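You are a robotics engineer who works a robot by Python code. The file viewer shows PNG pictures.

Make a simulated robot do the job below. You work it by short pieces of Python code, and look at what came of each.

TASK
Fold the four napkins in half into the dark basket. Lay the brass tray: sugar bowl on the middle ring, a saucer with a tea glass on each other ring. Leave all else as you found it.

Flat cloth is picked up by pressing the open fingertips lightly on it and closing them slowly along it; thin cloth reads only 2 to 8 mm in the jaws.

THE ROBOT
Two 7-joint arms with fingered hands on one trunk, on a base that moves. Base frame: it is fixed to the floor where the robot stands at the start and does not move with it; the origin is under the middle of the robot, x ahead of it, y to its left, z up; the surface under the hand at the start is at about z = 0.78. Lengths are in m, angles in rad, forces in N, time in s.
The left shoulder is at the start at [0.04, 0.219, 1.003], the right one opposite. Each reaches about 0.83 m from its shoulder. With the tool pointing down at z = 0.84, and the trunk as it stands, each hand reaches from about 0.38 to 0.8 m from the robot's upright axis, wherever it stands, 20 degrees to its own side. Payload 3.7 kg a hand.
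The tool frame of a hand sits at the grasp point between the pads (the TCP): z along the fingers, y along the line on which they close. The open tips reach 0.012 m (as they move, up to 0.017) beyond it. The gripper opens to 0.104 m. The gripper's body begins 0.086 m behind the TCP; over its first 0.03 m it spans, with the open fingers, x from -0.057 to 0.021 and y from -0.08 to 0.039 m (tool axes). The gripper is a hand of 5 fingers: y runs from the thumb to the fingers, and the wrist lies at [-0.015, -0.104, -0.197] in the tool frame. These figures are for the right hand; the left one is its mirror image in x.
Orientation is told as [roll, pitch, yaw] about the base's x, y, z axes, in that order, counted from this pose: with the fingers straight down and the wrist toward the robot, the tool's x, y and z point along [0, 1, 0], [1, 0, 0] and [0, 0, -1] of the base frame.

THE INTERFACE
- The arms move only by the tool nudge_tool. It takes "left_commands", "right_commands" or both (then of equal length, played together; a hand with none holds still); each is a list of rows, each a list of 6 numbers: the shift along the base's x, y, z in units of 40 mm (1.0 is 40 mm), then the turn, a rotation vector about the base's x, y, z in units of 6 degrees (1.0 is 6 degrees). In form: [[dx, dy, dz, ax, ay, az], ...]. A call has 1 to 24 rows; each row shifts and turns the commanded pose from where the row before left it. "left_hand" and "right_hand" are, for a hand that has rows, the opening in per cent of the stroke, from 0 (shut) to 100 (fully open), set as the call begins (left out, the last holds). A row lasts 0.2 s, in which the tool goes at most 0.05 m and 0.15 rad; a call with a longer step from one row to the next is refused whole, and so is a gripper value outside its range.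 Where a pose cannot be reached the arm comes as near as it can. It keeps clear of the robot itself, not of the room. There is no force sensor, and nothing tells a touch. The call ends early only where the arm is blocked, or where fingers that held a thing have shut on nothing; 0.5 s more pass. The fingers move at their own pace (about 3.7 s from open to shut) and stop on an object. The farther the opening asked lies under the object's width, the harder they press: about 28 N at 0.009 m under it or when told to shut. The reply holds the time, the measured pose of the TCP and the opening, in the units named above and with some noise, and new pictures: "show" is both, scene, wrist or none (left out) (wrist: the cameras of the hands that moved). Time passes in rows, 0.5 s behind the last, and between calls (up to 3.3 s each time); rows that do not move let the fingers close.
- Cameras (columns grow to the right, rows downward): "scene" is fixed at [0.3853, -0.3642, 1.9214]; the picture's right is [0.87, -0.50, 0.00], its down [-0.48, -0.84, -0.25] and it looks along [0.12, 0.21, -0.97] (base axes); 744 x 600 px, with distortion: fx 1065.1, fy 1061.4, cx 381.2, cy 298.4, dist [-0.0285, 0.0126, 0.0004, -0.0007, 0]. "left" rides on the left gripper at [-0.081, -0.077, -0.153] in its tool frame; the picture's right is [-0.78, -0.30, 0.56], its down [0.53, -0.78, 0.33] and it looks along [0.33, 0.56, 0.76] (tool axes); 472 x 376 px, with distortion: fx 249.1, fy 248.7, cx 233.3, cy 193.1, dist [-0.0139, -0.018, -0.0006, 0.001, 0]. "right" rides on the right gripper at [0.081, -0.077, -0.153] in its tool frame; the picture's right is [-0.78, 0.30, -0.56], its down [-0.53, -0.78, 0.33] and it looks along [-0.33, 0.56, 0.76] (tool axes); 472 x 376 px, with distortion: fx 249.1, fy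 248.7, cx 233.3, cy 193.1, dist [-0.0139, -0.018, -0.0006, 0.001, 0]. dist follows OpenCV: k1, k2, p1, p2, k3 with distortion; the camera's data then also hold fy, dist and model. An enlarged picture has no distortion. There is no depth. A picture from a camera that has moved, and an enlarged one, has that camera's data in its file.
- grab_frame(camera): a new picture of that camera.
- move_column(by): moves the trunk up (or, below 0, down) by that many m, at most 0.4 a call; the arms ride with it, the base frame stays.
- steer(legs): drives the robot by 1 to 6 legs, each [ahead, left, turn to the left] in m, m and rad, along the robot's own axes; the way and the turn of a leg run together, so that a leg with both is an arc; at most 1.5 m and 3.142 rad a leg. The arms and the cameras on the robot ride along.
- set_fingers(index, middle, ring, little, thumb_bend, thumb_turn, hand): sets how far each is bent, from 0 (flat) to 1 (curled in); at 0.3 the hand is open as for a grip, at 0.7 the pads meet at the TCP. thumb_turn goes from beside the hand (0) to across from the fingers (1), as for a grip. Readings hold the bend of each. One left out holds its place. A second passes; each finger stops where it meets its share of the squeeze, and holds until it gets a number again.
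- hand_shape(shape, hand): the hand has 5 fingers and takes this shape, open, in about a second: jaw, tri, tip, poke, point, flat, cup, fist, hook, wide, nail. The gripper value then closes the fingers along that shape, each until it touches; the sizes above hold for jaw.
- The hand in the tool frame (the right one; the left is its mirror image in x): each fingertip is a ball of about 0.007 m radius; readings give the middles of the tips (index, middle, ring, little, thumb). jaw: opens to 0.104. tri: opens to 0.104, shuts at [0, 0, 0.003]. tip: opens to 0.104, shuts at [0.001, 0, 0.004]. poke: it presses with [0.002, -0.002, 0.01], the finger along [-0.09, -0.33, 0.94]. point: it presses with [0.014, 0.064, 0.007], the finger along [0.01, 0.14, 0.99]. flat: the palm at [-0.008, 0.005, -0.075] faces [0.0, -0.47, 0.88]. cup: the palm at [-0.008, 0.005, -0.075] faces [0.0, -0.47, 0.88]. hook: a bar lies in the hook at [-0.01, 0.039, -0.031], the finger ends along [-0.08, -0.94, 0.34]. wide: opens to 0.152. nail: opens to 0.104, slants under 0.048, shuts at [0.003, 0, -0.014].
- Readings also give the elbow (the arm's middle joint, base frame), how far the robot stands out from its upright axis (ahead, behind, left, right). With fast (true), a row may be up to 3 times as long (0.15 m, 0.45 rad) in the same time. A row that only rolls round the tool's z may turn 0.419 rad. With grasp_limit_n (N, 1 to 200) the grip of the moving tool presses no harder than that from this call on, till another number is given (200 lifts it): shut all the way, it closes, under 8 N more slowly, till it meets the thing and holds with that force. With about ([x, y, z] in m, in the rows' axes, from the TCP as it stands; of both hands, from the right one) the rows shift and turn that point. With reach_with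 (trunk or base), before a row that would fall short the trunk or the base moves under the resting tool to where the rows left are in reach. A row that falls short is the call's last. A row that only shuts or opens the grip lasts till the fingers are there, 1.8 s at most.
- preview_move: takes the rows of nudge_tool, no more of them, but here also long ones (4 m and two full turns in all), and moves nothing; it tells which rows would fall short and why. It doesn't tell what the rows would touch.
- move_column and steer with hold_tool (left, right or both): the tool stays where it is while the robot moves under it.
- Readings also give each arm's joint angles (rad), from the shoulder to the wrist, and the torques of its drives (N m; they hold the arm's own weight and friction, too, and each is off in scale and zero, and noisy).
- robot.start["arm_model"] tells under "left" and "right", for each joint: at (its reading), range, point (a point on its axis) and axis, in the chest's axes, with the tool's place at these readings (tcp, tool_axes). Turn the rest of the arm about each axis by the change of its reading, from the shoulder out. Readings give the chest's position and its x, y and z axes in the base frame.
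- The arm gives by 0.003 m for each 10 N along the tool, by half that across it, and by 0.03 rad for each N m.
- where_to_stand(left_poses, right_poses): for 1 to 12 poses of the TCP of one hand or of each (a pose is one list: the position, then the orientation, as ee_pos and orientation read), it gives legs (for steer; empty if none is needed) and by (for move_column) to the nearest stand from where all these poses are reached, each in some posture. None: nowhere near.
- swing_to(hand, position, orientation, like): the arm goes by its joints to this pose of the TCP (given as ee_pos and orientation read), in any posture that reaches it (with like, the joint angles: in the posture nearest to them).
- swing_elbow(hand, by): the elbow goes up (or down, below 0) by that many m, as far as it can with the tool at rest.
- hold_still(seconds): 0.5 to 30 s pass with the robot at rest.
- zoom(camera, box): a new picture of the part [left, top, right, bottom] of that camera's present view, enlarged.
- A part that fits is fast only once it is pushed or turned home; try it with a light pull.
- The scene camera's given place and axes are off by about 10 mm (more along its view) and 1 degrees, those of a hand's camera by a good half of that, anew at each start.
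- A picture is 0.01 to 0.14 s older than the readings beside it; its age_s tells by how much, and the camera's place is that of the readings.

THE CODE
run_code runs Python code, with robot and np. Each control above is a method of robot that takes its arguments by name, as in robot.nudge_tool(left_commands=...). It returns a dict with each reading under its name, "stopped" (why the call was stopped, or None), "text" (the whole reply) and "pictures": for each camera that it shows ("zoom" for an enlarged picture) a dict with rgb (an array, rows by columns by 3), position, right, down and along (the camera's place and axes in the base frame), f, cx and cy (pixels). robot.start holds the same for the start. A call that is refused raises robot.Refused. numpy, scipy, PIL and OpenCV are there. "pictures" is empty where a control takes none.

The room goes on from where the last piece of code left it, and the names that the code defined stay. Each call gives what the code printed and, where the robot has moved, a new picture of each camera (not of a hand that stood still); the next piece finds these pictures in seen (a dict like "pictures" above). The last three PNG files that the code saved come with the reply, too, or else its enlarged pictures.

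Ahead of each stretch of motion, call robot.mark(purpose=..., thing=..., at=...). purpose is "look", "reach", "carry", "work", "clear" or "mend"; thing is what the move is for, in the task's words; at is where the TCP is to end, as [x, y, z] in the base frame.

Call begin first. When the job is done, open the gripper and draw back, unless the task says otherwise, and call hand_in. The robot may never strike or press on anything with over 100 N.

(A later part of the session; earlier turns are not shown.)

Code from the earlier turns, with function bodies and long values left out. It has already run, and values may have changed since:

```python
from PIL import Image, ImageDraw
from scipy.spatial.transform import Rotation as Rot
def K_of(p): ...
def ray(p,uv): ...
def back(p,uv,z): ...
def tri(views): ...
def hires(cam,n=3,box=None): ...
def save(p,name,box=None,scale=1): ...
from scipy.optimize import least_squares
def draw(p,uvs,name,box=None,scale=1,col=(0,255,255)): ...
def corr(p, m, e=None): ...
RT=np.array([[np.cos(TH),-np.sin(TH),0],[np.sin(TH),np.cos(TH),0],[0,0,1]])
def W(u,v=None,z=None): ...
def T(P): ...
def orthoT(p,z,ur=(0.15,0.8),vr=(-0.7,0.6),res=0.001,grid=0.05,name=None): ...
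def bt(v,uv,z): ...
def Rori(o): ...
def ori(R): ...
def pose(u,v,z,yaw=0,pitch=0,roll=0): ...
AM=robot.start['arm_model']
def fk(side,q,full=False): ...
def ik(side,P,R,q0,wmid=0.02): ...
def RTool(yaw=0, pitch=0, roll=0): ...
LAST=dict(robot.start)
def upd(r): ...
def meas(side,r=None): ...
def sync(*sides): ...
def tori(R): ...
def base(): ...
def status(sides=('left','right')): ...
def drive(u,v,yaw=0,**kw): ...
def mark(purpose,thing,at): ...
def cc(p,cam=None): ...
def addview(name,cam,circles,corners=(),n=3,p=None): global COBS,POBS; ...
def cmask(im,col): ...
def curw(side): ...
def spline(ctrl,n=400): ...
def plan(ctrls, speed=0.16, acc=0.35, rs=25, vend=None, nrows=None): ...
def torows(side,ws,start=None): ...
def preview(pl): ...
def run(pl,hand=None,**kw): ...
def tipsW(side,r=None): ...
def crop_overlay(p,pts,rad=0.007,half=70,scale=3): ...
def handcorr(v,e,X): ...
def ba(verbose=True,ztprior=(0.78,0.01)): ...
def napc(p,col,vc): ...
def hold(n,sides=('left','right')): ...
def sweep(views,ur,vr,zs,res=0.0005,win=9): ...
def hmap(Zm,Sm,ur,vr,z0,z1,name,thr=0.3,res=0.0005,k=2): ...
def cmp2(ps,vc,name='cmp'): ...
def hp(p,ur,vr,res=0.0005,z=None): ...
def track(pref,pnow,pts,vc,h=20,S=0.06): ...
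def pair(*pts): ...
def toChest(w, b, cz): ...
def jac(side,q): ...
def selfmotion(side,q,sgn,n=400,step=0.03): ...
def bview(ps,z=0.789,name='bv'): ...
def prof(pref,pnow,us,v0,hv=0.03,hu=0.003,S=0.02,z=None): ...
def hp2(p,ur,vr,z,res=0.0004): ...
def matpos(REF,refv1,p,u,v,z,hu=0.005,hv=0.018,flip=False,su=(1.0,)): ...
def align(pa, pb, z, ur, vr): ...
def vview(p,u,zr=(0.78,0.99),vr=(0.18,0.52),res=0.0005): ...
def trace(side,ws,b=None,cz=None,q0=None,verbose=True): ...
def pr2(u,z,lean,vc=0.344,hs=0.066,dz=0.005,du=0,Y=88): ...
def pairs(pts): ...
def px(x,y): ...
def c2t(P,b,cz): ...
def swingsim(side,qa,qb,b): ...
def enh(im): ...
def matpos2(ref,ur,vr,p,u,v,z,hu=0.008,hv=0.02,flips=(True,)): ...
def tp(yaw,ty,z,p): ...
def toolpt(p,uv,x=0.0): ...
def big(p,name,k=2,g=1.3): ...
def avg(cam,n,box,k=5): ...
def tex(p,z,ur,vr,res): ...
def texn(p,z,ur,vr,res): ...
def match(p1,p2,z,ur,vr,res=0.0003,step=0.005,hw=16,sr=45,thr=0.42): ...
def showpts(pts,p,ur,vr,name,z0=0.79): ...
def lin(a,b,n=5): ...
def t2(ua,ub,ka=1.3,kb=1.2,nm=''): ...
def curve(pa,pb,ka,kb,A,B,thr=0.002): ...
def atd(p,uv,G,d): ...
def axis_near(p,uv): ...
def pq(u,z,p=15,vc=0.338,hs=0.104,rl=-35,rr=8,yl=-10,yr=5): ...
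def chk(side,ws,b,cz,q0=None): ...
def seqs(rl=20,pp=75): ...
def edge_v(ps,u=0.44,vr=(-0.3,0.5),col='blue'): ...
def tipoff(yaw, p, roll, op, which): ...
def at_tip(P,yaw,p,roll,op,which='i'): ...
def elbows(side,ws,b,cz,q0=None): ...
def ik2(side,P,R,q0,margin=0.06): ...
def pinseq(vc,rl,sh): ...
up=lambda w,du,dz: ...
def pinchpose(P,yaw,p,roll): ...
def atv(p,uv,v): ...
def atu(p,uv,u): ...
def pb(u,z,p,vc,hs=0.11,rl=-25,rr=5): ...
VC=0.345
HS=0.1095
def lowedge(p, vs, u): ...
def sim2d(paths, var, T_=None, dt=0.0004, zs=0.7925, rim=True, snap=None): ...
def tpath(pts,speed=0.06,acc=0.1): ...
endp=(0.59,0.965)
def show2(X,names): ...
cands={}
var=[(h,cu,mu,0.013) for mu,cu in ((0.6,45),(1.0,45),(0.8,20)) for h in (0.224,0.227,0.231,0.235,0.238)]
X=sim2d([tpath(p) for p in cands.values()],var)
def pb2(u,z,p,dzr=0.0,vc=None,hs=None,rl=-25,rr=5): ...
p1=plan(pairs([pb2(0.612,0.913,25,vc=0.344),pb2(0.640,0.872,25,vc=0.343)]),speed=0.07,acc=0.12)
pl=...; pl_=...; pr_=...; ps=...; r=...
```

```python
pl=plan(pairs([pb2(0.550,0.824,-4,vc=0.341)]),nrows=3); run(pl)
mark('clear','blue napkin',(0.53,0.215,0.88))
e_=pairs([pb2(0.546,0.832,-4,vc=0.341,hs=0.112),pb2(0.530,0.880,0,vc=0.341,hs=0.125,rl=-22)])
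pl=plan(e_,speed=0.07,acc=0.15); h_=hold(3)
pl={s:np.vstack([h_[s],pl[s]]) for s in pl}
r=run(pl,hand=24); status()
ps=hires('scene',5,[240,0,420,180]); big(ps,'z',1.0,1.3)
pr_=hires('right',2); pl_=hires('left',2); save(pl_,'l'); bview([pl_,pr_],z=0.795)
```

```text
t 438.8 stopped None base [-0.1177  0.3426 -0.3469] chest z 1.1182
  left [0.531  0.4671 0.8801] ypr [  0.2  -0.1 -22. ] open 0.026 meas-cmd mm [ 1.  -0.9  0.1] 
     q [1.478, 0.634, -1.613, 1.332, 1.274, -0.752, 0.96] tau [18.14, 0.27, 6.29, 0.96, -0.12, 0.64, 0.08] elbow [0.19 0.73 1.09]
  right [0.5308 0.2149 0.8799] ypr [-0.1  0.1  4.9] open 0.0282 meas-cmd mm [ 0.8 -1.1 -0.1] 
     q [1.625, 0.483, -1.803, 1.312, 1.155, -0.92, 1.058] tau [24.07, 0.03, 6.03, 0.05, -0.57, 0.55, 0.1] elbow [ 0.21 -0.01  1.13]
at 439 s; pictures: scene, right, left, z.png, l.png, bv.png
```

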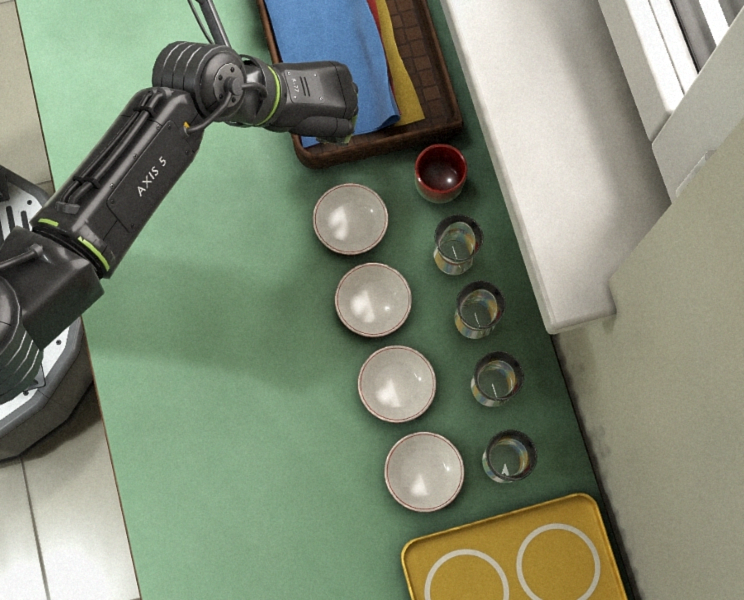

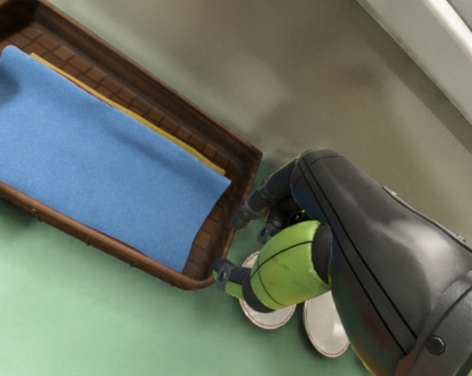

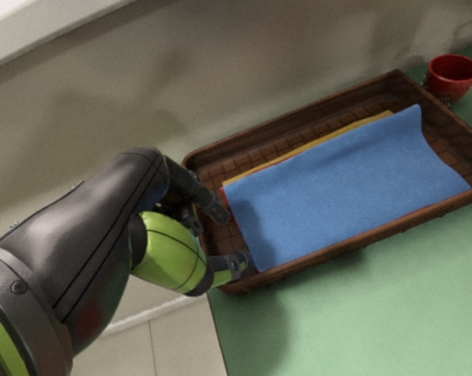

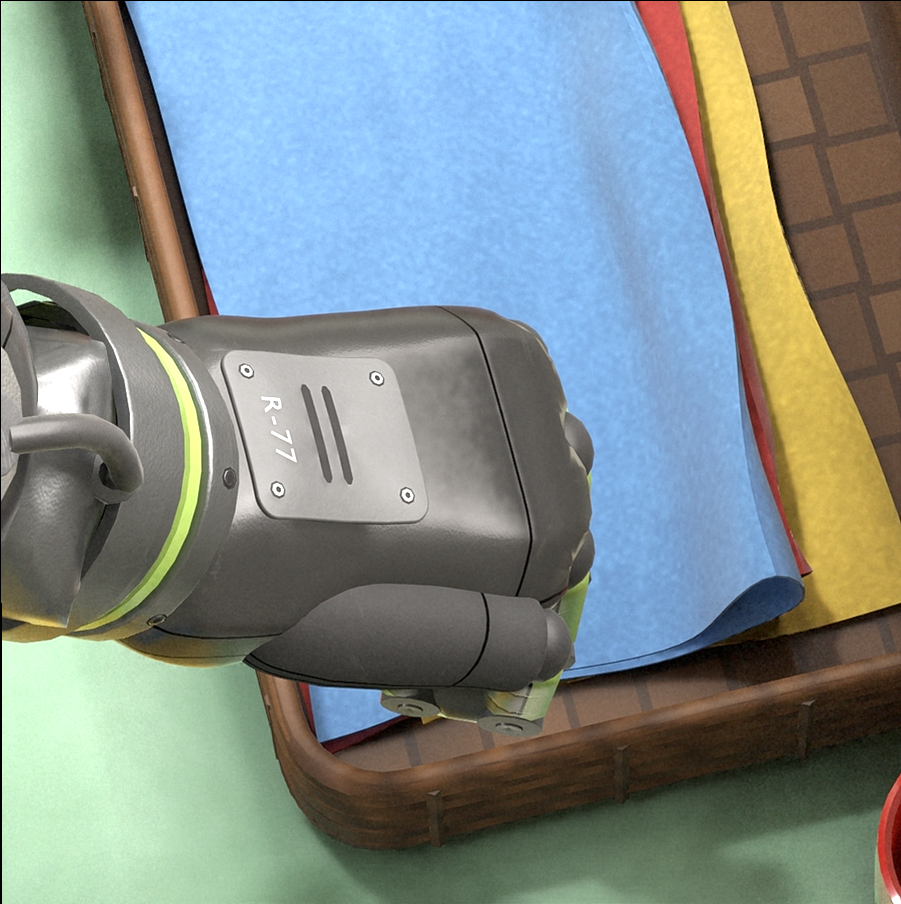

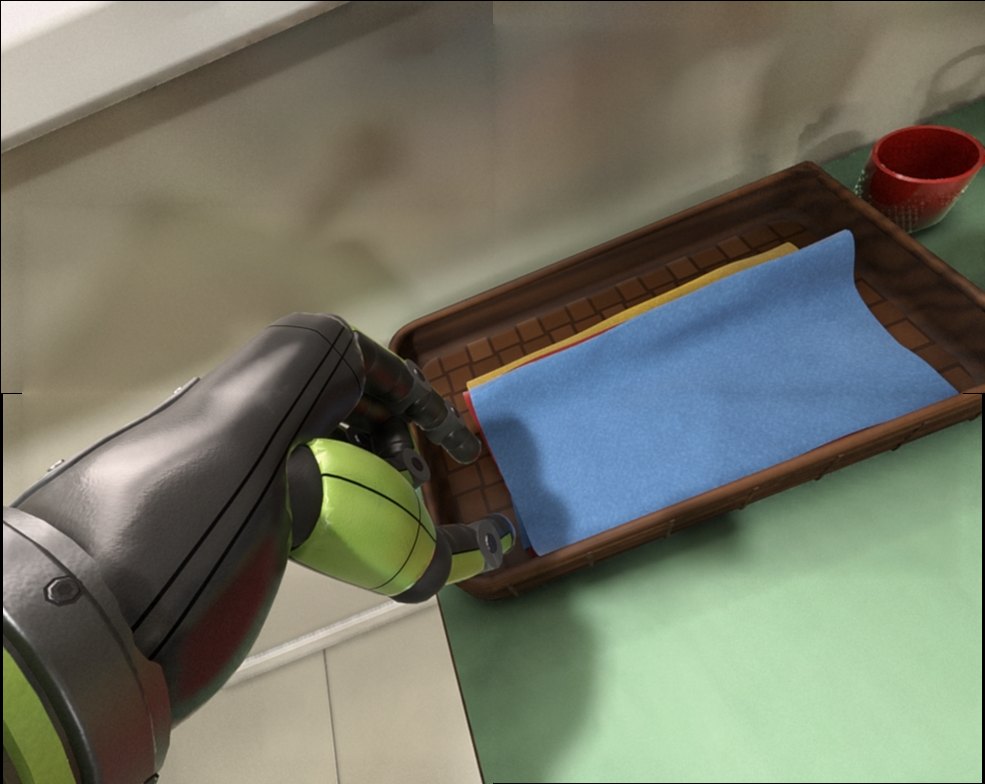

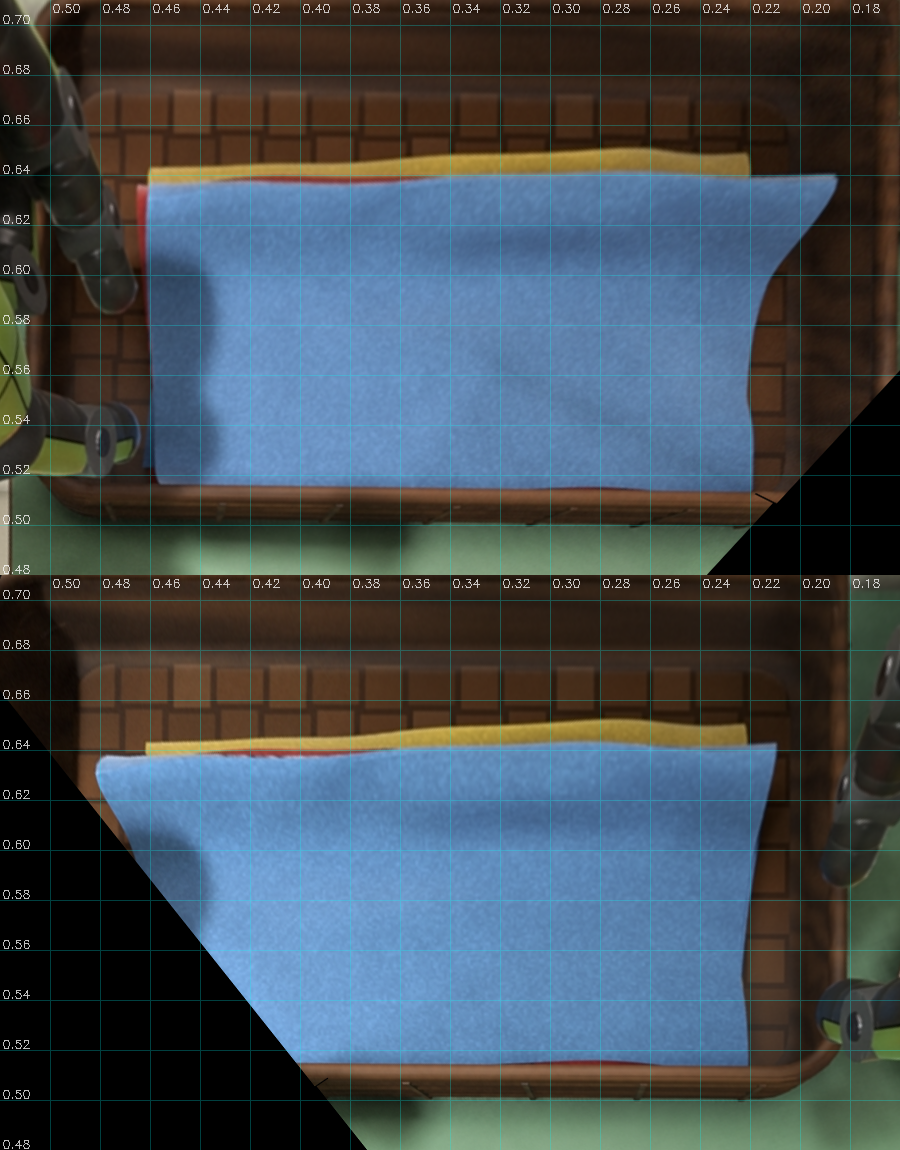

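```python
def wseq(vc,rl):
    return [(0.215,vc+0.03,0.86,0,36,rl),at_tip((0.272,vc,0.789),0,38,rl,58),at_tip((0.231,vc,0.789),0,42,rl,58),at_tip((0.216,vc,0.743),0,60,rl,45,'t'),(0.209,vc,0.782,0,60,rl),(0.24,vc+0.02,0.92,0,40,rl),(0.30,vc+0.08,1.06,0,20,rl)]
qr0=np.array([1.1,1.0,-2.0,2.1,-0.8,-1.3,2.1]); ql0=np.array([1.2,0.4,-2.1,2.0,-0.5,-1.5,2.2])
def evalstand(b,rr,rl,cz=1.12,show=False):
    res={}
    for side,vc,ro,q0 in (('right',-0.62,rr,qr0),('left',-0.40,rl,ql0)):
        S_=wseq(vc,ro); ws=[S_[0]]
        for a_,c_ in zip(S_[:-1],S_[1:]): ws+=lin(a_,c_,2)
        out,EL,er,mg=elbows(side,ws,b,cz,q0)
        res[side]=(round(er,3),min(mg),EL[:,1].min().round(2))
        if show:
            for w,o,el in list(zip(ws,out,EL))[::2]: print(side[0],np.round(w,3),o[0].round(2),el.round(2))
    return res
for b in ((-0.2,-0.2,-25),(-0.2,-0.15,-35),(-0.15,-0.15,-40),(-0.2,-0.22,-45),(-0.12,-0.12,-50),(-0.15,-0.2,-55)):
    for rr,rl in ((-25,-35),(-40,-45)):
        print(b,rr,rl,evalstand(b,rr,rl))
```

```text
(-0.2, -0.2, -25) -25 -35 {'right': (np.float64(0.0), 0.43, np.float64(-0.72)), 'left': (np.float64(0.0), 0.18, np.float64(-0.07))}
(-0.2, -0.2, -25) -40 -45 {'right': (np.float64(0.0), 0.38, np.float64(-0.69)), 'left': (np.float64(0.0), 0.16, np.float64(-0.05))}
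(-0.2, -0.15, -35) -25 -35 {'right': (np.float64(0.0), 0.65, np.float64(-0.65)), 'left': (np.float64(0.0), 0.16, np.float64(-0.07))}
(-0.2, -0.15, -35) -40 -45 {'right': (np.float64(0.0), 0.63, np.float64(-0.64)), 'left': (np.float64(0.0), 0.15, np.float64(-0.05))}
(-0.15, -0.15, -40) -25 -35 {'right': (np.float64(0.0), 0.56, np.float64(-0.65)), 'left': (np.float64(0.009), 0.06, np.float64(-0.2))}
(-0.15, -0.15, -40) -40 -45 {'right': (np.float64(0.0), 0.57, np.float64(-0.64)), 'left': (np.float64(0.025), 0.06, np.float64(-0.09))}
(-0.2, -0.22, -45) -25 -35 {'right': (np.float64(0.0), 0.44, np.float64(-0.68)), 'left': (np.float64(0.055), 0.06, np.float64(-0.09))}
(-0.2, -0.22, -45) -40 -45 {'right': (np.float64(0.0), 0.33, np.float64(-0.66)), 'left': (np.float64(0.058), 0.06, np.float64(-0.09))}
(-0.12, -0.12, -50) -25 -35 {'right': (np.float64(0.0), 0.55, np.float64(-0.6)), 'left': (np.float64(0.028), 0.06, np.float64(-0.22))}
(-0.12, -0.12, -50) -40 -45 {'right': (np.float64(0.0), 0.62, np.float64(-0.59)), 'left': (np.float64(0.048), 0.06, np.float64(-0.22))}
(-0.15, -0.2, -55) -25 -35 {'right': (np.float64(0.0), 0.41, np.float64(-0.65)), 'left': (np.float64(0.083), 0.06, np.float64(-0.36))}
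(-0.15, -0.2, -55) -40 -45 {'right': (np.float64(0.0), 0.23, np.float64(-0.62)), 'left': (np.float64(0.1), 0.06, np.float64(-0.37))}
at 439 s; pictures: none, as the robot has not moved
```

```python
def recam(p,side,w):
    P0,R0_=meas(side); P1=W(w[:3]); R1=RT@RTool(*w[3:]); D=R1@R0_.T; q=dict(p)
    q['position']=P1+D@(np.array(p['position'])-P0)
    for k in('right','down','along'): q[k]=D@np.array(p[k])
    return q
obs=[((0.2218,-0.2427,0.8605,-0.3,40.1,5.0),[(982,133),(765,378)]),((0.2566,-0.1898,0.7866,0.1,0.3,0),[(982,339),(900,362)]),((0.2058,-0.2887,0.768,0.1,45.2,4.9),[(982,42),(738,357)]),((0.36,-0.113,1.0679,-0.1,15,5.2),[(982,449),(918,476)])]
for w,pts in obs:
    q=recam(pr_,'right',w); print(T(np.array(q['position'])).round(3),[atu(q,uv,0.727).tolist() for uv in pts])
q=recam(pr_,'right',obs[1][0]); print('table right end',T(back(cc(q),[(900,362),(912,420),(922,478)],0.781)).round(3))
q=recam(pr_,'right',(0.1945,-0.1866,0.7768,-0.1,0.6,0)); print('table right end',T(back(cc(q),[(901,330),(920,420),(934,485),(920,478)],0.781)).round(3),[atu(q,uv,0.727).tolist() for uv in((982,293),(903,327))])
ql=recam(pl_,'left',(0.2063,-0.0711,0.7671,0.3,45.1,-25.2)); print('left cam',T(np.array(ql['position'])).round(3),[atu(ql,uv,0.727).tolist() for uv in((813,5),(850,193))])
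```

```text
[ 0.062 -0.173  0.933] [[0.727, -0.6968, 1.4302], [0.727, -0.7031, 1.0244]]
[ 0.179 -0.108  0.938] [[0.727, -0.6981, 0.8609], [0.727, -0.693, 0.7841]]
[ 0.039 -0.22   0.825] [[0.727, -0.6988, 1.5095], [0.727, -0.706, 0.983]]
[ 0.245 -0.045  1.201] [[0.727, -0.7, 1.142], [0.727, -0.7009, 1.0734]]
table right end [[ 0.738 -0.705  0.781]
 [ 0.639 -0.7    0.781]
 [ 0.552 -0.689  0.781]]
table right end [[ 0.737 -0.711  0.781]
 [ 0.57  -0.696  0.781]
 [ 0.478 -0.688  0.781]
 [ 0.466 -0.651  0.781]] [[0.727, -0.6892, 0.8688], [0.727, -0.6971, 0.7871]]
left cam [ 0.031 -0.08   0.835] [[0.727, -0.7137, 1.0531], [0.727, -0.7159, 0.7938]]
at 439 s; pictures: none, as the robot has not moved
```

```python
def ik_el(side,w,b,cz,q0,vmin):
    P,R=toChest(w,b,cz); rg=np.array(AM[side]['range'])+[0.06,-0.06]; Rb=Rot.from_euler('z',b[2],degrees=True).as_matrix()
    def f(q):
        p,r,pts,_=fk(side,q,True); ev=(Rb@pts[3])[1]+b[1]
        return np.r_[(p-P)*100,Rot.from_matrix(r@R.T).as_rotvec()*20,0.01*(q-q0),5*(ev-vmin)]
    return least_squares(f,np.clip(q0,rg[:,0]+1e-3,rg[:,1]-1e-3),bounds=(rg[:,0],rg[:,1]),max_nfev=80).x
for b in ((-0.2,-0.12,-25),(-0.2,-0.10,-30),(-0.2,-0.06,-30),(-0.18,-0.05,-25),(-0.22,-0.10,-35),(-0.2,-0.1,-15)):
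    for rr,rl in ((-20,-35),(-30,-35)):
        r0_=evalstand(b,rr,rl)
        q=ik_el('right',wseq(-0.62,rr)[0],b,1.12,qr0,-0.52); keep=qr0; qr0=q; r1_=evalstand(b,rr,rl); qr0=keep
        print(b,rr,rl,'R nat',[float(x) for x in r0_['right']],'R low',[float(x) for x in r1_['right']],'L',[float(x) for x in r0_['left']])
```

```text
(-0.2, -0.12, -25) -20 -35 R nat [0.0, 0.51, -0.65] R low [0.0, 0.5, -0.54] L [0.0, 0.26, -0.06]
(-0.2, -0.12, -25) -30 -35 R nat [0.0, 0.56, -0.64] R low [0.0, 0.45, -0.52] L [0.0, 0.26, -0.06]
(-0.2, -0.1, -30) -20 -35 R nat [0.0, 0.44, -0.62] R low [0.0, 0.6, -0.53] L [0.0, 0.24, -0.06]
(-0.2, -0.1, -30) -30 -35 R nat [0.0, 0.67, -0.62] R low [0.0, 0.49, -0.52] L [0.0, 0.24, -0.06]
(-0.2, -0.06, -30) -20 -35 R nat [0.0, 0.27, -0.58] R low [0.0, 0.71, -0.52] L [0.0, 0.29, -0.05]
(-0.2, -0.06, -30) -30 -35 R nat [0.0, 0.56, -0.58] R low [0.0, 0.52, -0.52] L [0.0, 0.29, -0.05]
(-0.18, -0.05, -25) -20 -35 R nat [0.0, 0.26, -0.58] R low [0.0, 0.65, -0.53] L [0.0, 0.22, -0.03]
(-0.18, -0.05, -25) -30 -35 R nat [0.0, 0.52, -0.58] R low [0.0, 0.59, -0.52] L [0.0, 0.22, -0.03]
(-0.22, -0.1, -35) -20 -35 R nat [0.0, 0.38, -0.61] R low [0.0, 0.62, -0.52] L [0.0, 0.22, -0.06]
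(-0.22, -0.1, -35) -30 -35 R nat [0.0, 0.67, -0.6] R low [0.0, 0.43, -0.52] L [0.0, 0.22, -0.06]
(-0.2, -0.1, -15) -20 -35 R nat [0.0, 0.44, -0.64] R low [0.0, 0.5, -0.58] L [0.0, 0.23, -0.02]
(-0.2, -0.1, -15) -30 -35 R nat [0.0, 0.46, -0.64] R low [0.0, 0.41, -0.54] L [0.0, 0.23, -0.02]
at 439 s; pictures: none, as the robot has not moved
```

```python
def rebase(w,bfrom,bto):
    # the pose that, held at base bto, becomes w at base bfrom
    Ra=Rot.from_euler('z',bfrom[2],degrees=True).as_matrix(); Rb=Rot.from_euler('z',bto[2],degrees=True).as_matrix()
    P=Rb@Ra.T@(np.array(w[:3])-[bfrom[0],bfrom[1],0])+[bto[0],bto[1],0]
    return tuple(np.r_[P,w[3]+bto[2]-bfrom[2],w[4],w[5]])
b0=base()
for BW in ((-0.19,-0.03,-25),(-0.19,0.0,-25),(-0.18,-0.02,-30)):
  for side,vc,ro in (('right',-0.622,-20),('left',-0.40,-35)):
    rdy=(0.22,vc+0.06,0.89,0,30,ro); now=rebase(rdy,BW,b0)
    o0=trace(side,lin(curw(side),now,8),b0,1.12,None,False)
    S_=[rdy]+wseq(vc,ro)[1:]; ws=[rdy]
    for a_,c_ in zip(S_[:-1],S_[1:]): ws+=lin(a_,c_,2)
    out,EL,er,mg=elbows(side,ws,BW,1.12,o0[-1][0])
    print(BW,side,np.round(now,3),'err',round(max(o[1] for o in o0),4),round(er,4),'margin',min(mg),'elbow',EL[::2].round(2).tolist()[:1],EL[::2,1].round(2),'q4',[round(o[0][3],2) for o in out[::2]])
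```

```text
(-0.19, -0.03, -25) right [  0.477   0.03    0.89   24.653  30.    -20.   ] err 0.0 0.0 margin 0.18 elbow [[-0.24, -0.56, 1.09]] [-0.56 -0.54 -0.54 -0.52 -0.53 -0.56 -0.54] q4 [np.float64(1.83), np.float64(1.31), np.float64(1.4), np.float64(1.11), np.float64(1.21), np.float64(1.69), np.float64(1.56)]
(-0.19, -0.03, -25) left [  0.384   0.232   0.89   24.653  30.    -35.   ] err 0.0 0.0 margin 0.13 elbow [[0.2, 0.04, 0.98]] [ 0.04 -0.01 -0.02 -0.03 -0.03  0.01  0.06] q4 [np.float64(1.79), np.float64(1.15), np.float64(1.15), np.float64(0.87), np.float64(0.95), np.float64(1.61), np.float64(1.8)]
(-0.19, 0.0, -25) right [  0.489   0.003   0.89   24.653  30.    -20.   ] err 0.0 0.0017 margin 0.06 elbow [[-0.24, -0.53, 1.09]] [-0.53 -0.51 -0.51 -0.49 -0.5  -0.53 -0.51] q4 [np.float64(1.74), np.float64(1.19), np.float64(1.28), np.float64(0.99), np.float64(1.09), np.float64(1.59), np.float64(1.47)]
(-0.19, 0.0, -25) left [  0.397   0.205   0.89   24.653  30.    -35.   ] err 0.0 0.0034 margin 0.06 elbow [[0.19, 0.05, 0.98]] [ 0.05 -0.   -0.01 -0.01 -0.01  0.03  0.02] q4 [np.float64(1.66), np.float64(0.98), np.float64(0.98), np.float64(0.68), np.float64(0.75), np.float64(1.47), np.float64(1.69)]
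(-0.18, -0.02, -30) right [  0.498   0.07    0.89   29.653  30.    -20.   ] err 0.0 0.0 margin 0.09 elbow [[-0.24, -0.54, 1.09]] [-0.54 -0.52 -0.52 -0.5  -0.51 -0.54 -0.52] q4 [np.float64(1.76), np.float64(1.22), np.float64(1.31), np.float64(1.01), np.float64(1.12), np.float64(1.61), np.float64(1.48)]
(-0.18, -0.02, -30) left [  0.388   0.262   0.89   29.653  30.    -35.   ] err 0.0 0.0 margin 0.17 elbow [[0.22, 0.03, 0.98]] [ 0.03 -0.02 -0.03 -0.04 -0.04 -0.    0.05] q4 [np.float64(1.82), np.float64(1.2), np.float64(1.19), np.float64(0.92), np.float64(0.99), np.float64(1.65), np.float64(1.87)]
at 439 s; pictures: none, as the robot has not moved
```

```python
BW=(-0.185,-0.025,-29); b0=base()
rr_=rebase((0.22,-0.562,0.89,0,30,-20),BW,b0); rl_=rebase((0.22,-0.34,0.89,0,30,-35),BW,b0)
mark('reach','white napkin',(0.22,-0.562,0.89))
pl=plan({'right':[(0.515,0.17,0.915,10,10,-3),rr_],'left':[(0.48,0.40,0.915,10,10,-26),rl_]},speed=0.16)
r=preview(pl)
if 'every row' in r['text']:
    r=run(pl,hand=58); status(); print(LAST['stands out'])
    if not r['stopped']:
        r=drive(*BW); print(r['stopped']); status(); print(LAST['stands out'])
        pr_=hires('right',2); save(pr_,'r'); pl_=hires('left',2); save(pl_,'l')
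```

```text
preview rows 12 : every row is in reach
left fingertips at the last pose, as now bent (base frame): [[0.461, 0.155, 0.897], [0.414, 0.181, 0.917], [0.409, 0.198, 0.913], [0.405, 0.211, 0.912], [0.426, 0.147, 0.877]]
right fingertips at the last pose, as now bent (base frame): [[0.515, -0.059, 0.897], [0.467, -0.06, 0.929], [0.462, -0.075, 0.939], [0.458, -0.086, 0.947], [0.48, -0.067, 0.877]]
t 442.4 stopped None base [-0.1177  0.3426 -0.3469] chest z 1.1184
  left [0.3901 0.2593 0.8897] ypr [ 28.5  29.9 -35. ] open 0.0579 meas-cmd mm [ 1.3 -1.1 -0.3] 
     q [1.196, 0.141, -1.707, 1.848, -0.126, -1.726, 2.231] tau [13.8, -2.33, 4.95, 2.12, -1.1, -0.32, 0.04] elbow [0.22 0.58 1.  ]
  right [0.4961 0.0645 0.8904] ypr [ 28.6  30.2 -20. ] open 0.0585 meas-cmd mm [ 0.9 -1.1  0.4] 
     q [1.424, 1.073, -1.756, 1.791, 0.063, -0.513, 1.215] tau [16.48, 0.27, 7.15, 1.22, -0.56, 0.11, 0.13] elbow [ 0.09 -0.15  1.09]
[0.66, 0.37, 0.3, 0.56]
leg [ 0.0283 -0.3766 -0.5001]
None
t 445.4 stopped None base [ -0.1858  -0.0249 -28.9375] chest z 1.1181
  left [ 0.2202 -0.3454  0.8898] ypr [ -0.2  30.1 -34.7] open 0.0579 meas-cmd mm [0. 0. 0.] 
     q [1.196, 0.134, -1.705, 1.843, -0.126, -1.737, 2.229] tau [14.43, -1.22, 4.92, 2.47, -1.02, -0.31, 0.03] elbow [0.22 0.02 1.  ]
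  right [ 0.2195 -0.5671  0.8897] ypr [ -0.2  30.2 -19.9] open 0.0585 meas-cmd mm [0. 0. 0.] 
     q [1.424, 1.073, -1.756, 1.791, 0.063, -0.511, 1.216] tau [17.4, 0.14, 7.01, 1.78, -0.5, 0.04, 0.07] elbow [-0.24 -0.56  1.09]
[0.66, 0.37, 0.3, 0.56]
at 445 s; pictures: scene, right, left, r.png, l.png
```

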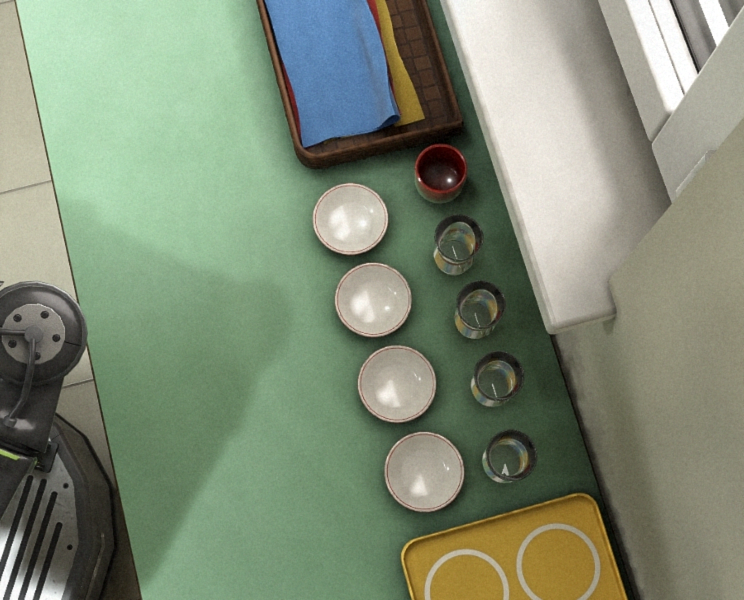

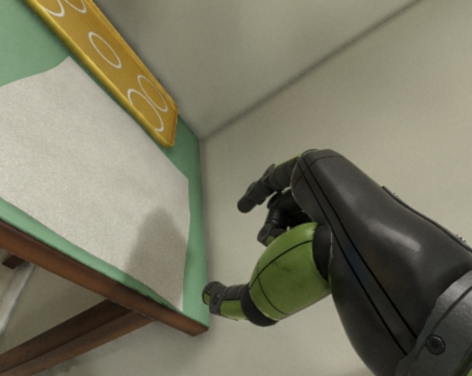

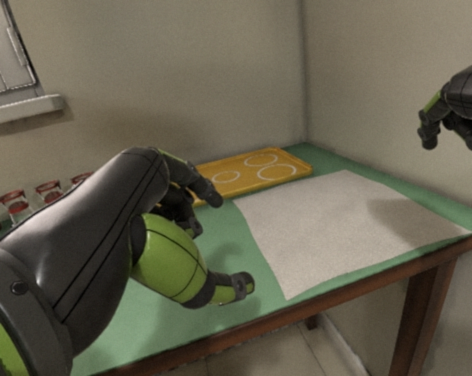

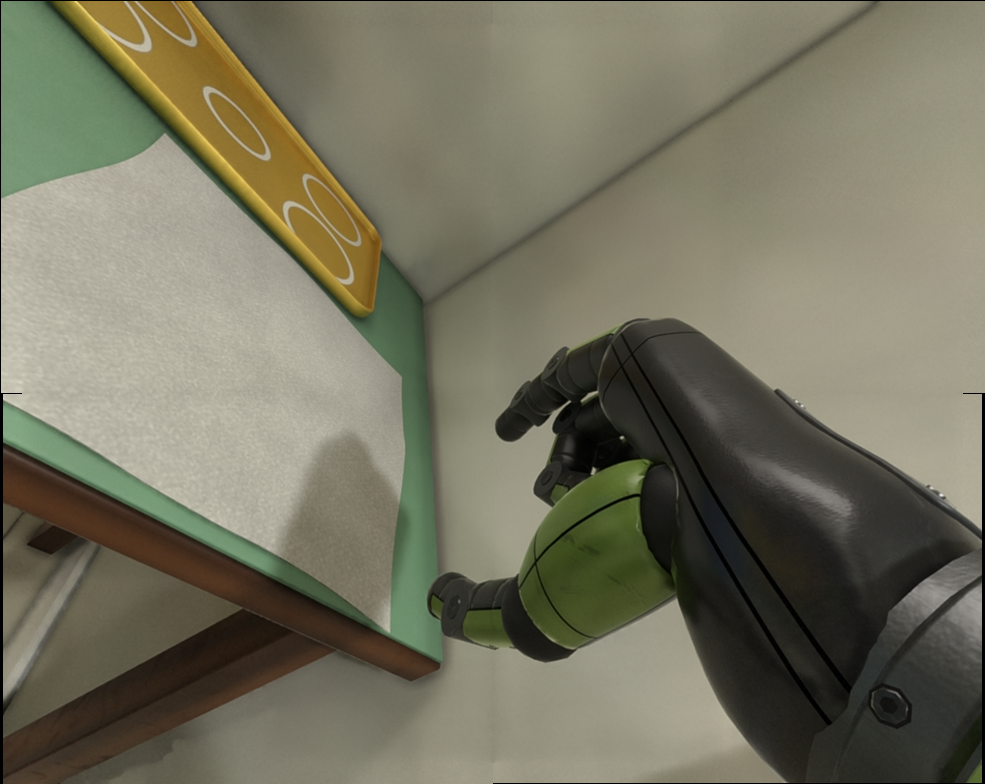

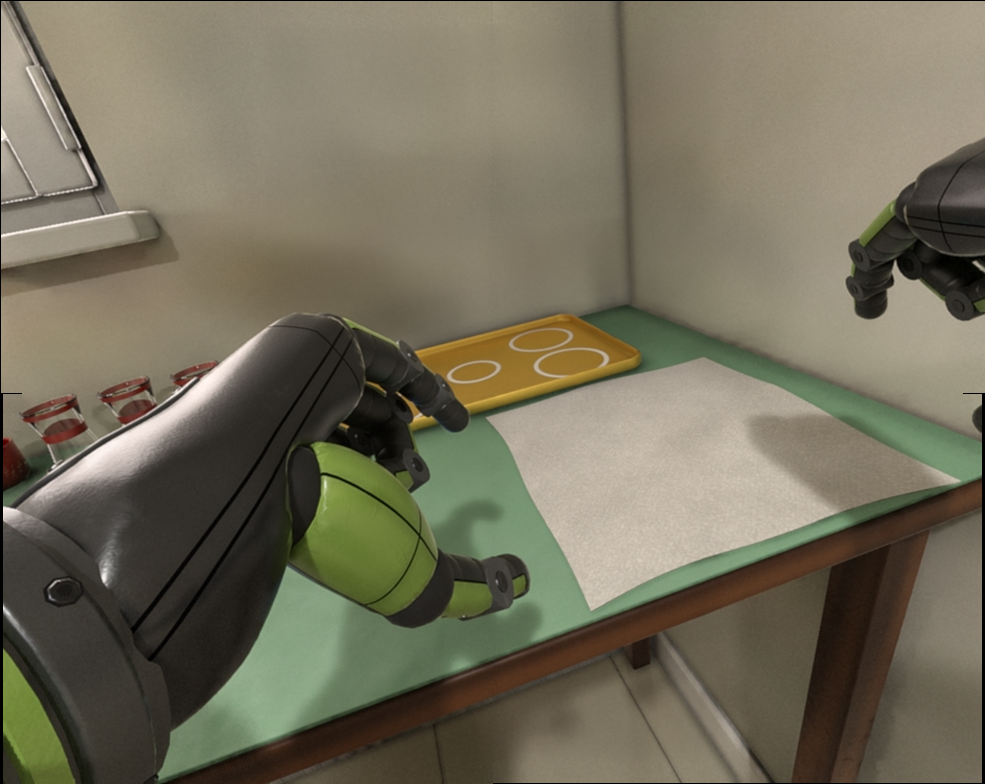

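```python
cl_,cr_=cc(pl_),cc(pr_)
for n,a_,b_ in (('NR',(960,482),(390,631)),('FR',(704,358),(401,376)),('FL',(486,418),(164,133))):
    X,res=tri([(cl_,a_),(cr_,b_)]); print(n,T(X).round(4),np.round(res,4),T(back(cl_,a_,0.781))[0].round(4),T(back(cr_,b_,0.781))[0].round(4))
print('NL',T(back(cl_,(591,610),0.781))[0].round(4)); print('table corner',T(back(cr_,(439,660),0.781))[0].round(4))
X,res=tri([(cl_,(929,531)),(cr_,(334,650))]); print('leg outer top',T(X).round(3),res)
X,res=tri([(cl_,(891,546)),(cr_,(295,631))]); print('leg front-left top',T(X).round(3),res)
a_=orthoT(cl_,0.781,(0.19,0.33),(-0.70,-0.35),0.0003,0.025); b_=orthoT(cr_,0.781,(0.19,0.33),(-0.70,-0.35),0.0003,0.025)
Image.fromarray(np.vstack([a_,b_])).save('o.png')
a_=orthoT(cl_,0.785,(0.48,0.73),(-0.62,-0.22),0.0005,0.05); b_=orthoT(cr_,0.785,(0.48,0.73),(-0.62,-0.22),0.0005,0.05)
Image.fromarray(np.vstack([a_,b_])).save('o2.png')
```

```text
NR [ 0.2065 -0.6023  0.8097] [0.0026 0.0026] [ 0.2249 -0.6403  0.781 ] [ 0.2321 -0.6379  0.781 ]
FR [ 0.4297 -0.6139  0.805 ] [0.0005 0.0005] [ 0.4739 -0.648   0.781 ] [ 0.4844 -0.6433  0.781 ]
FL [ 0.4553 -0.3973  0.7942] [0.0011 0.0011] [ 0.4781 -0.4011  0.781 ] [ 0.4879 -0.3941  0.781 ]
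NL [ 0.2302 -0.3934  0.781 ]
table corner [ 0.2299 -0.6833  0.781 ]
leg outer top [ 0.232 -0.634  0.742] [np.float64(0.00267853538062513), np.float64(0.0026785353806250455)]
leg front-left top [ 0.236 -0.609  0.736] [np.float64(0.0031375473050684584), np.float64(0.00313754730506855)]
at 445 s; pictures: o.png, o2.png
```

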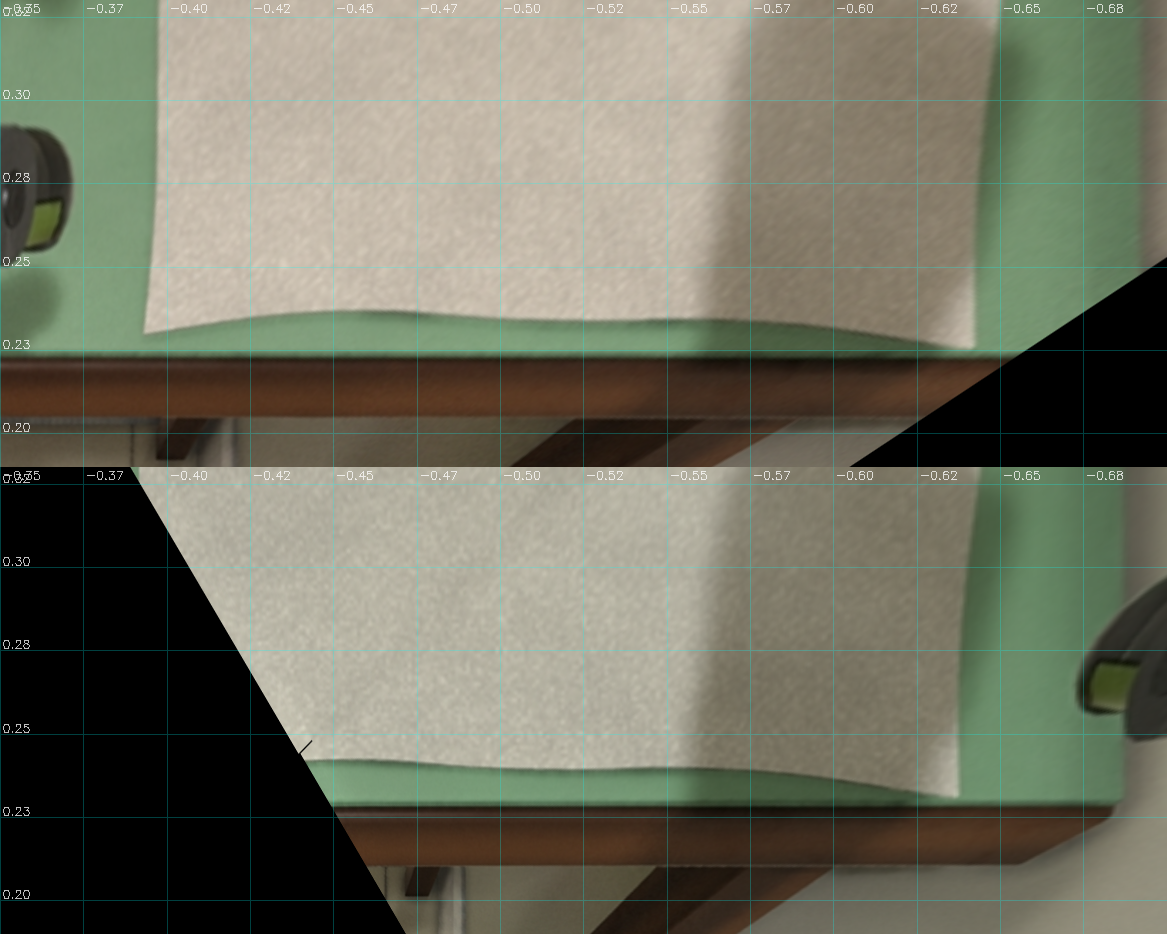

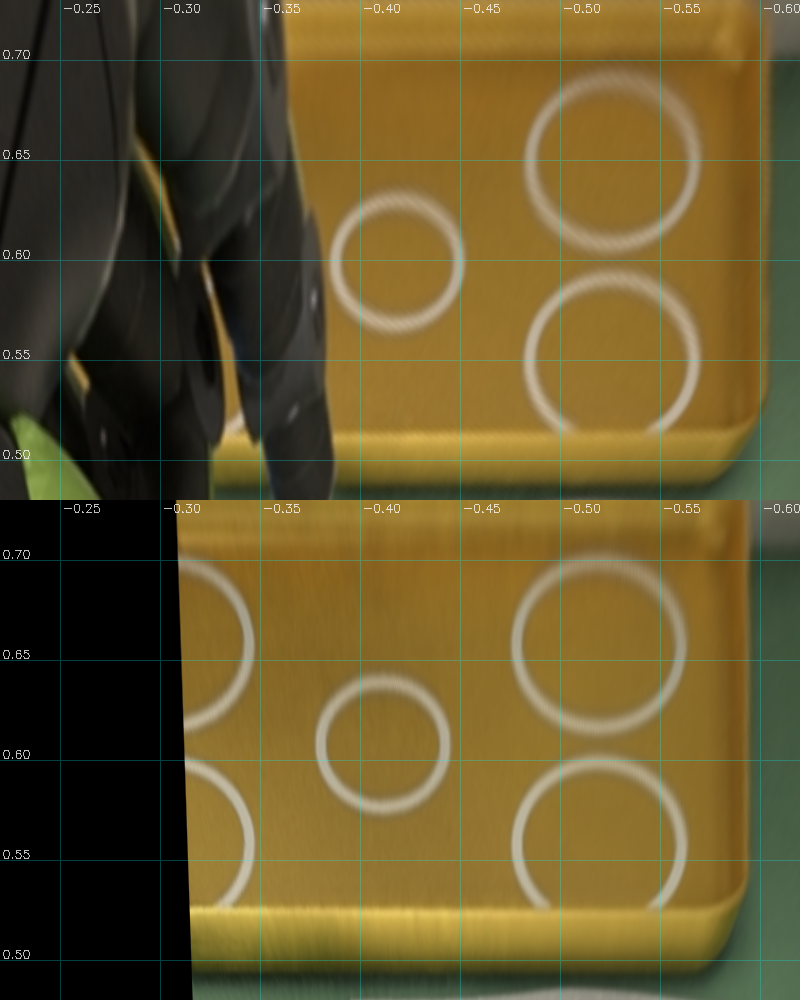

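```python
P_,R_m=meas('right'); o=R_m.T@(np.array(cr_['position'])-P_)
for nm,uv,x in (('midDIP',(548,482),-0.002),('idxDIP',(520,397),0.008),('idxtip',(510,427),0.0),('thIP',(455,605),0.009)):
    d=R_m.T@ray(cr_,uv)[0]; print(nm,(o+d*(x-o[0])/d[0]).round(4))
print(np.array(LAST['right_fingertips']),np.array(LAST['left_fingertips']))
def lowk(side,p,roll,op):
    sg=1 if side=='right' else -1; R1=RTool(0,p,roll); it=tipoff(0,p,roll,op,'i')
    K=np.array([[-0.0105,0.001,-0.028],[-0.027,-0.002,-0.036],[-0.039,-0.003,-0.045],[-0.0096,-0.0041,-0.047],[-0.0253,-0.0068,-0.0543]])*[sg,1,1]
    return ((K@R1.T-it)[:,[0,2]]*1000).round(0).tolist(),((tipoff(0,p,roll,op,'t')-it)[[0,2]]*1000).round(0)
for side,roll in (('left',-35),('left',-25),('left',-15),('right',-20)):
    for p in (25,32,38,45): print(side,roll,p,lowk(side,p,roll,58))
```

```text
midDIP [-0.002   0.0009 -0.0327]
idxDIP [ 0.008   0.0403 -0.0117]
idxtip [0.     0.0353 0.003 ]
thIP [ 0.009  -0.045  -0.0188]
[[ 0.0003  0.0365  0.0039]
 [-0.0081 -0.0034 -0.0472]
 [-0.0252 -0.0072 -0.0549]
 [-0.0372 -0.0082 -0.0623]
 [-0.0003 -0.038   0.0027]] [[ 0.      0.0369  0.0032]
 [ 0.0085 -0.0039 -0.0471]
 [ 0.0243 -0.0071 -0.0546]
 [ 0.0359 -0.0077 -0.0628]
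 [ 0.0008 -0.0379  0.0035]]
left -35 25 ([[-42.0, 3.0], [-43.0, -1.0], [-44.0, -1.0], [-53.0, 16.0], [-54.0, 12.0]], array([-68., -31.]))
left -35 32 ([[-42.0, -2.0], [-43.0, -6.0], [-44.0, -6.0], [-55.0, 9.0], [-55.0, 5.0]], array([-64., -39.]))
left -35 38 ([[-41.0, -6.0], [-42.0, -10.0], [-43.0, -11.0], [-55.0, 3.0], [-55.0, -1.0]], array([-59., -45.]))
left -35 45 ([[-40.0, -11.0], [-40.0, -15.0], [-41.0, -16.0], [-55.0, -4.0], [-55.0, -8.0]], array([-53., -52.]))
left -25 25 ([[-43.0, 7.0], [-46.0, 6.0], [-49.0, 8.0], [-56.0, 21.0], [-58.0, 20.0]], array([-68., -31.]))
left -25 32 ([[-44.0, 2.0], [-47.0, 0.0], [-49.0, 3.0], [-58.0, 14.0], [-60.0, 13.0]], array([-64., -39.]))
left -25 38 ([[-44.0, -3.0], [-46.0, -4.0], [-49.0, -3.0], [-59.0, 8.0], [-61.0, 6.0]], array([-59., -45.]))
left -25 45 ([[-43.0, -8.0], [-46.0, -10.0], [-48.0, -9.0], [-59.0, 1.0], [-61.0, -1.0]], array([-53., -52.]))
left -15 25 ([[-45.0, 10.0], [-49.0, 12.0], [-52.0, 17.0], [-57.0, 25.0], [-61.0, 27.0]], array([-68., -31.]))
left -15 32 ([[-46.0, 5.0], [-50.0, 6.0], [-54.0, 10.0], [-60.0, 18.0], [-64.0, 19.0]], array([-64., -39.]))
left -15 38 ([[-46.0, 0.0], [-51.0, 1.0], [-55.0, 5.0], [-62.0, 12.0], [-66.0, 12.0]], array([-59., -45.]))
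left -15 45 ([[-46.0, -6.0], [-50.0, -5.0], [-55.0, -2.0], [-63.0, 4.0], [-67.0, 4.0]], array([-54., -52.]))
right -20 25 ([[-47.0, 15.0], [-56.0, 26.0], [-62.0, 37.0], [-59.0, 29.0], [-67.0, 39.0]], array([-68., -31.]))
right -20 32 ([[-49.0, 10.0], [-58.0, 19.0], [-66.0, 29.0], [-62.0, 22.0], [-71.0, 31.0]], array([-64., -39.]))
right -20 38 ([[-50.0, 4.0], [-60.0, 13.0], [-69.0, 22.0], [-64.0, 15.0], [-74.0, 23.0]], array([-59., -45.]))
right -20 45 ([[-50.0, -2.0], [-61.0, 5.0], [-71.0, 14.0], [-66.0, 7.0], [-76.0, 14.0]], array([-54., -52.]))
at 445 s; pictures: none, as the robot has not moved
```

```python
RL,RR=-28,-20
wl=at_tip((0.269,-0.411,0.794),0,30,RL,58); wr=at_tip((0.273,-0.623,0.794),0,36,RR,58)
mark('reach','white napkin',wr)
pl=plan({'left':[up(wl,-0.008,0.07),up(wl,-0.002,0.02),wl],'right':[up(wr,-0.008,0.07),up(wr,-0.002,0.02),wr]},speed=0.1,vend=(0.03,0.01))
r=preview(pl)
if 'every row' in r['text']:
    run(pl); status()
    for s in ('left','right'): print(T(tipsW(s))[[0,1,4]].round(4).tolist())
    t0={s:np.array(LAST[s+'_joint torques']) for s in('left','right')}
    pr_=hires('right',3,[100,130,330,330]); save(pr_,'r'); pl_=hires('left',3,[140,130,370,330]); save(pl_,'l')
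```

```text
preview rows 10 : every row is in reach
left fingertips at the last pose, as now bent (base frame): [[0.157, -0.464, 0.794], [0.111, -0.42, 0.809], [0.113, -0.402, 0.807], [0.115, -0.389, 0.807], [0.094, -0.448, 0.757]]
right fingertips at the last pose, as now bent (base frame): [[0.108, -0.671, 0.794], [0.049, -0.646, 0.811], [0.036, -0.655, 0.82], [0.027, -0.662, 0.828], [0.049, -0.655, 0.751]]
t 447.9 stopped None base [ -0.1858  -0.025  -28.9375] chest z 1.1177
  left [ 0.2352 -0.4077  0.7788] ypr [  0.2  30.2 -28. ] open 0.0579 meas-cmd mm [0.4 1.3 0.2] 
     q [0.934, -0.106, -1.625, 1.257, -0.312, -1.489, 2.161] tau [14.3, -4.62, 4.05, 3.63, -0.92, -0.32, 0.03] elbow [ 0.15 -0.03  0.93]
  right [ 0.2411 -0.6203  0.7752] ypr [ -0.2  36.  -20.1] open 0.0585 meas-cmd mm [ 0.7  1.2 -0.1] 
     q [0.791, 0.866, -1.159, 1.314, -0.728, -0.201, 1.639] tau [17.59, 4.05, 6.35, 3.74, -0.21, -0.32, 0.06] elbow [-0.23 -0.52  0.97]
[[0.2685, -0.4091, 0.7949], [0.2128, -0.3782, 0.8094], [0.2042, -0.4087, 0.7567]]
[[0.2728, -0.6215, 0.7936], [0.2107, -0.6116, 0.8113], [0.2117, -0.6215, 0.7509]]
at 448 s; pictures: scene, right, left, r.png, l.png
```

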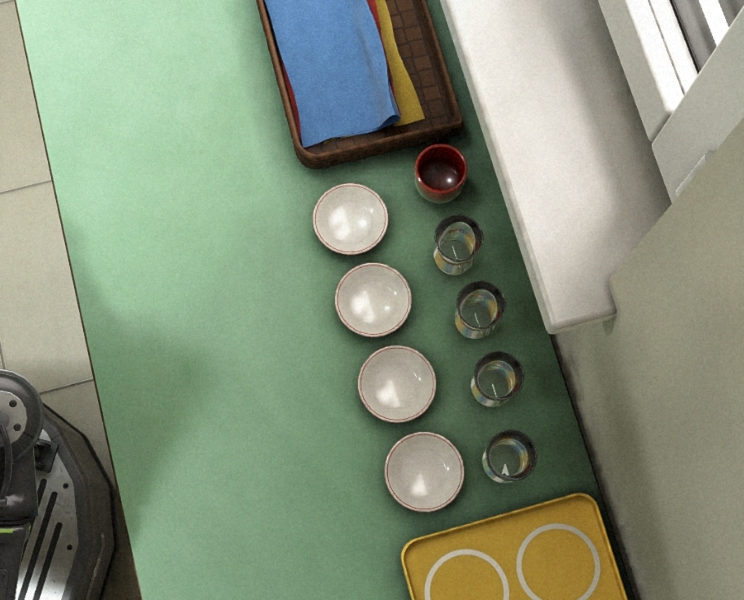

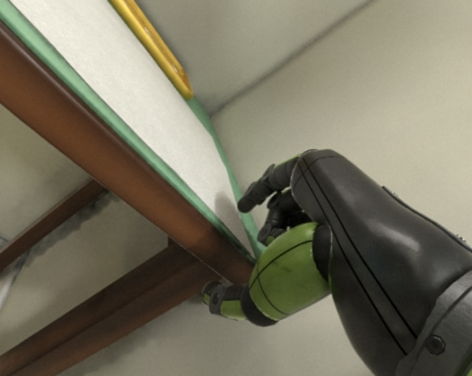

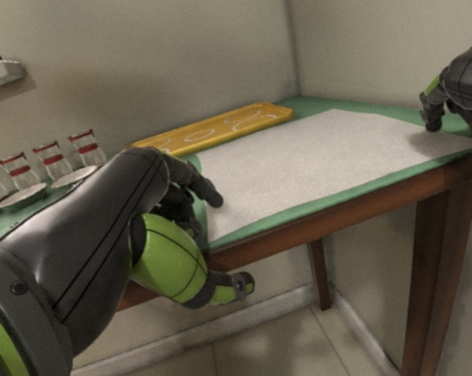

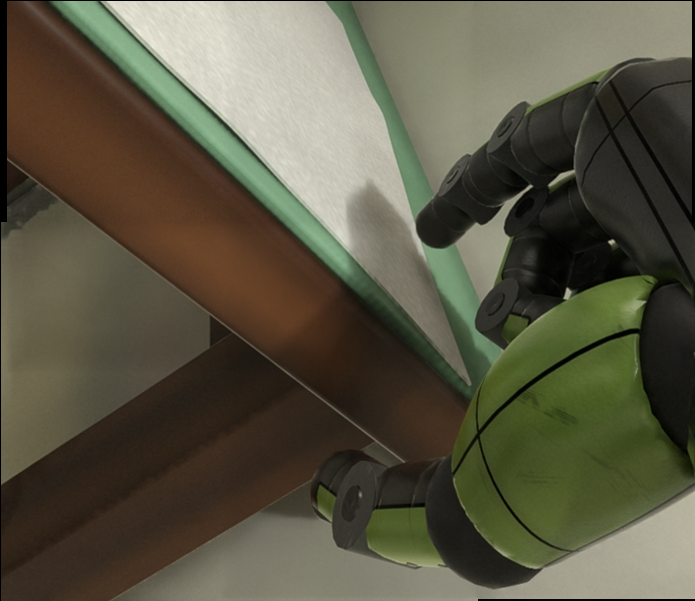

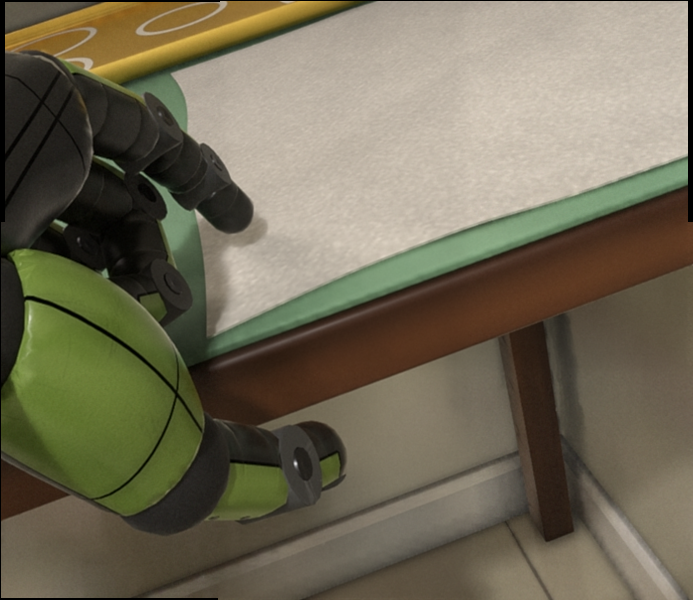

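```python
mark('work','white napkin',at_tip((0.234,-0.623,0.787),0,42,RR,58))
wl=at_tip((0.269,-0.412,0.7862),0,30,RL,58); wr=at_tip((0.273,-0.624,0.7865),0,36,RR,58)
run(plan({'left':[wl],'right':[wr]},speed=0.03,nrows=2)); status()
for s in ('left','right'): print(T(tipsW(s))[0].round(4),(np.array(LAST[s+'_joint torques'])-t0[s]).round(2),LAST[s+'_bend'])
pr_=hires('right',3,[100,130,330,330]); save(pr_,'r'); pl_=hires('left',3,[140,130,370,330]); save(pl_,'l')
```

```text
t 448.9 stopped None base [ -0.1858  -0.025  -28.9375] chest z 1.1178
  left [ 0.2347 -0.4094  0.772 ] ypr [  0.2  30.4 -28. ] open 0.0583 meas-cmd mm [-0.1  0.6  1.2] 
     q [0.923, -0.117, -1.63, 1.225, -0.325, -1.473, 2.173] tau [12.71, -4.91, 3.16, 2.6, -0.6, -0.24, -0.02] elbow [ 0.14 -0.03  0.93]
  right [ 0.2404 -0.622   0.7688] ypr [ -0.2  36.1 -20.1] open 0.059 meas-cmd mm [-0.   0.6  1. ] 
     q [0.756, 0.846, -1.11, 1.29, -0.771, -0.18, 1.648] tau [16.21, 3.66, 5.52, 3.88, -0.21, -0.1, 0.11] elbow [-0.23 -0.52  0.96]
[ 0.2679 -0.4108  0.7883] [-1.59 -0.29 -0.89 -1.03  0.32  0.08 -0.05] [0.46, 0.93, 0.95, 0.96, 0.48, 1.0]
[ 0.2732 -0.623   0.7882] [-1.38 -0.39 -0.83  0.14  0.    0.22  0.05] [0.46, 0.93, 0.95, 0.96, 0.49, 1.0]
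at 449 s; pictures: scene, right, left, r.png, l.png
```

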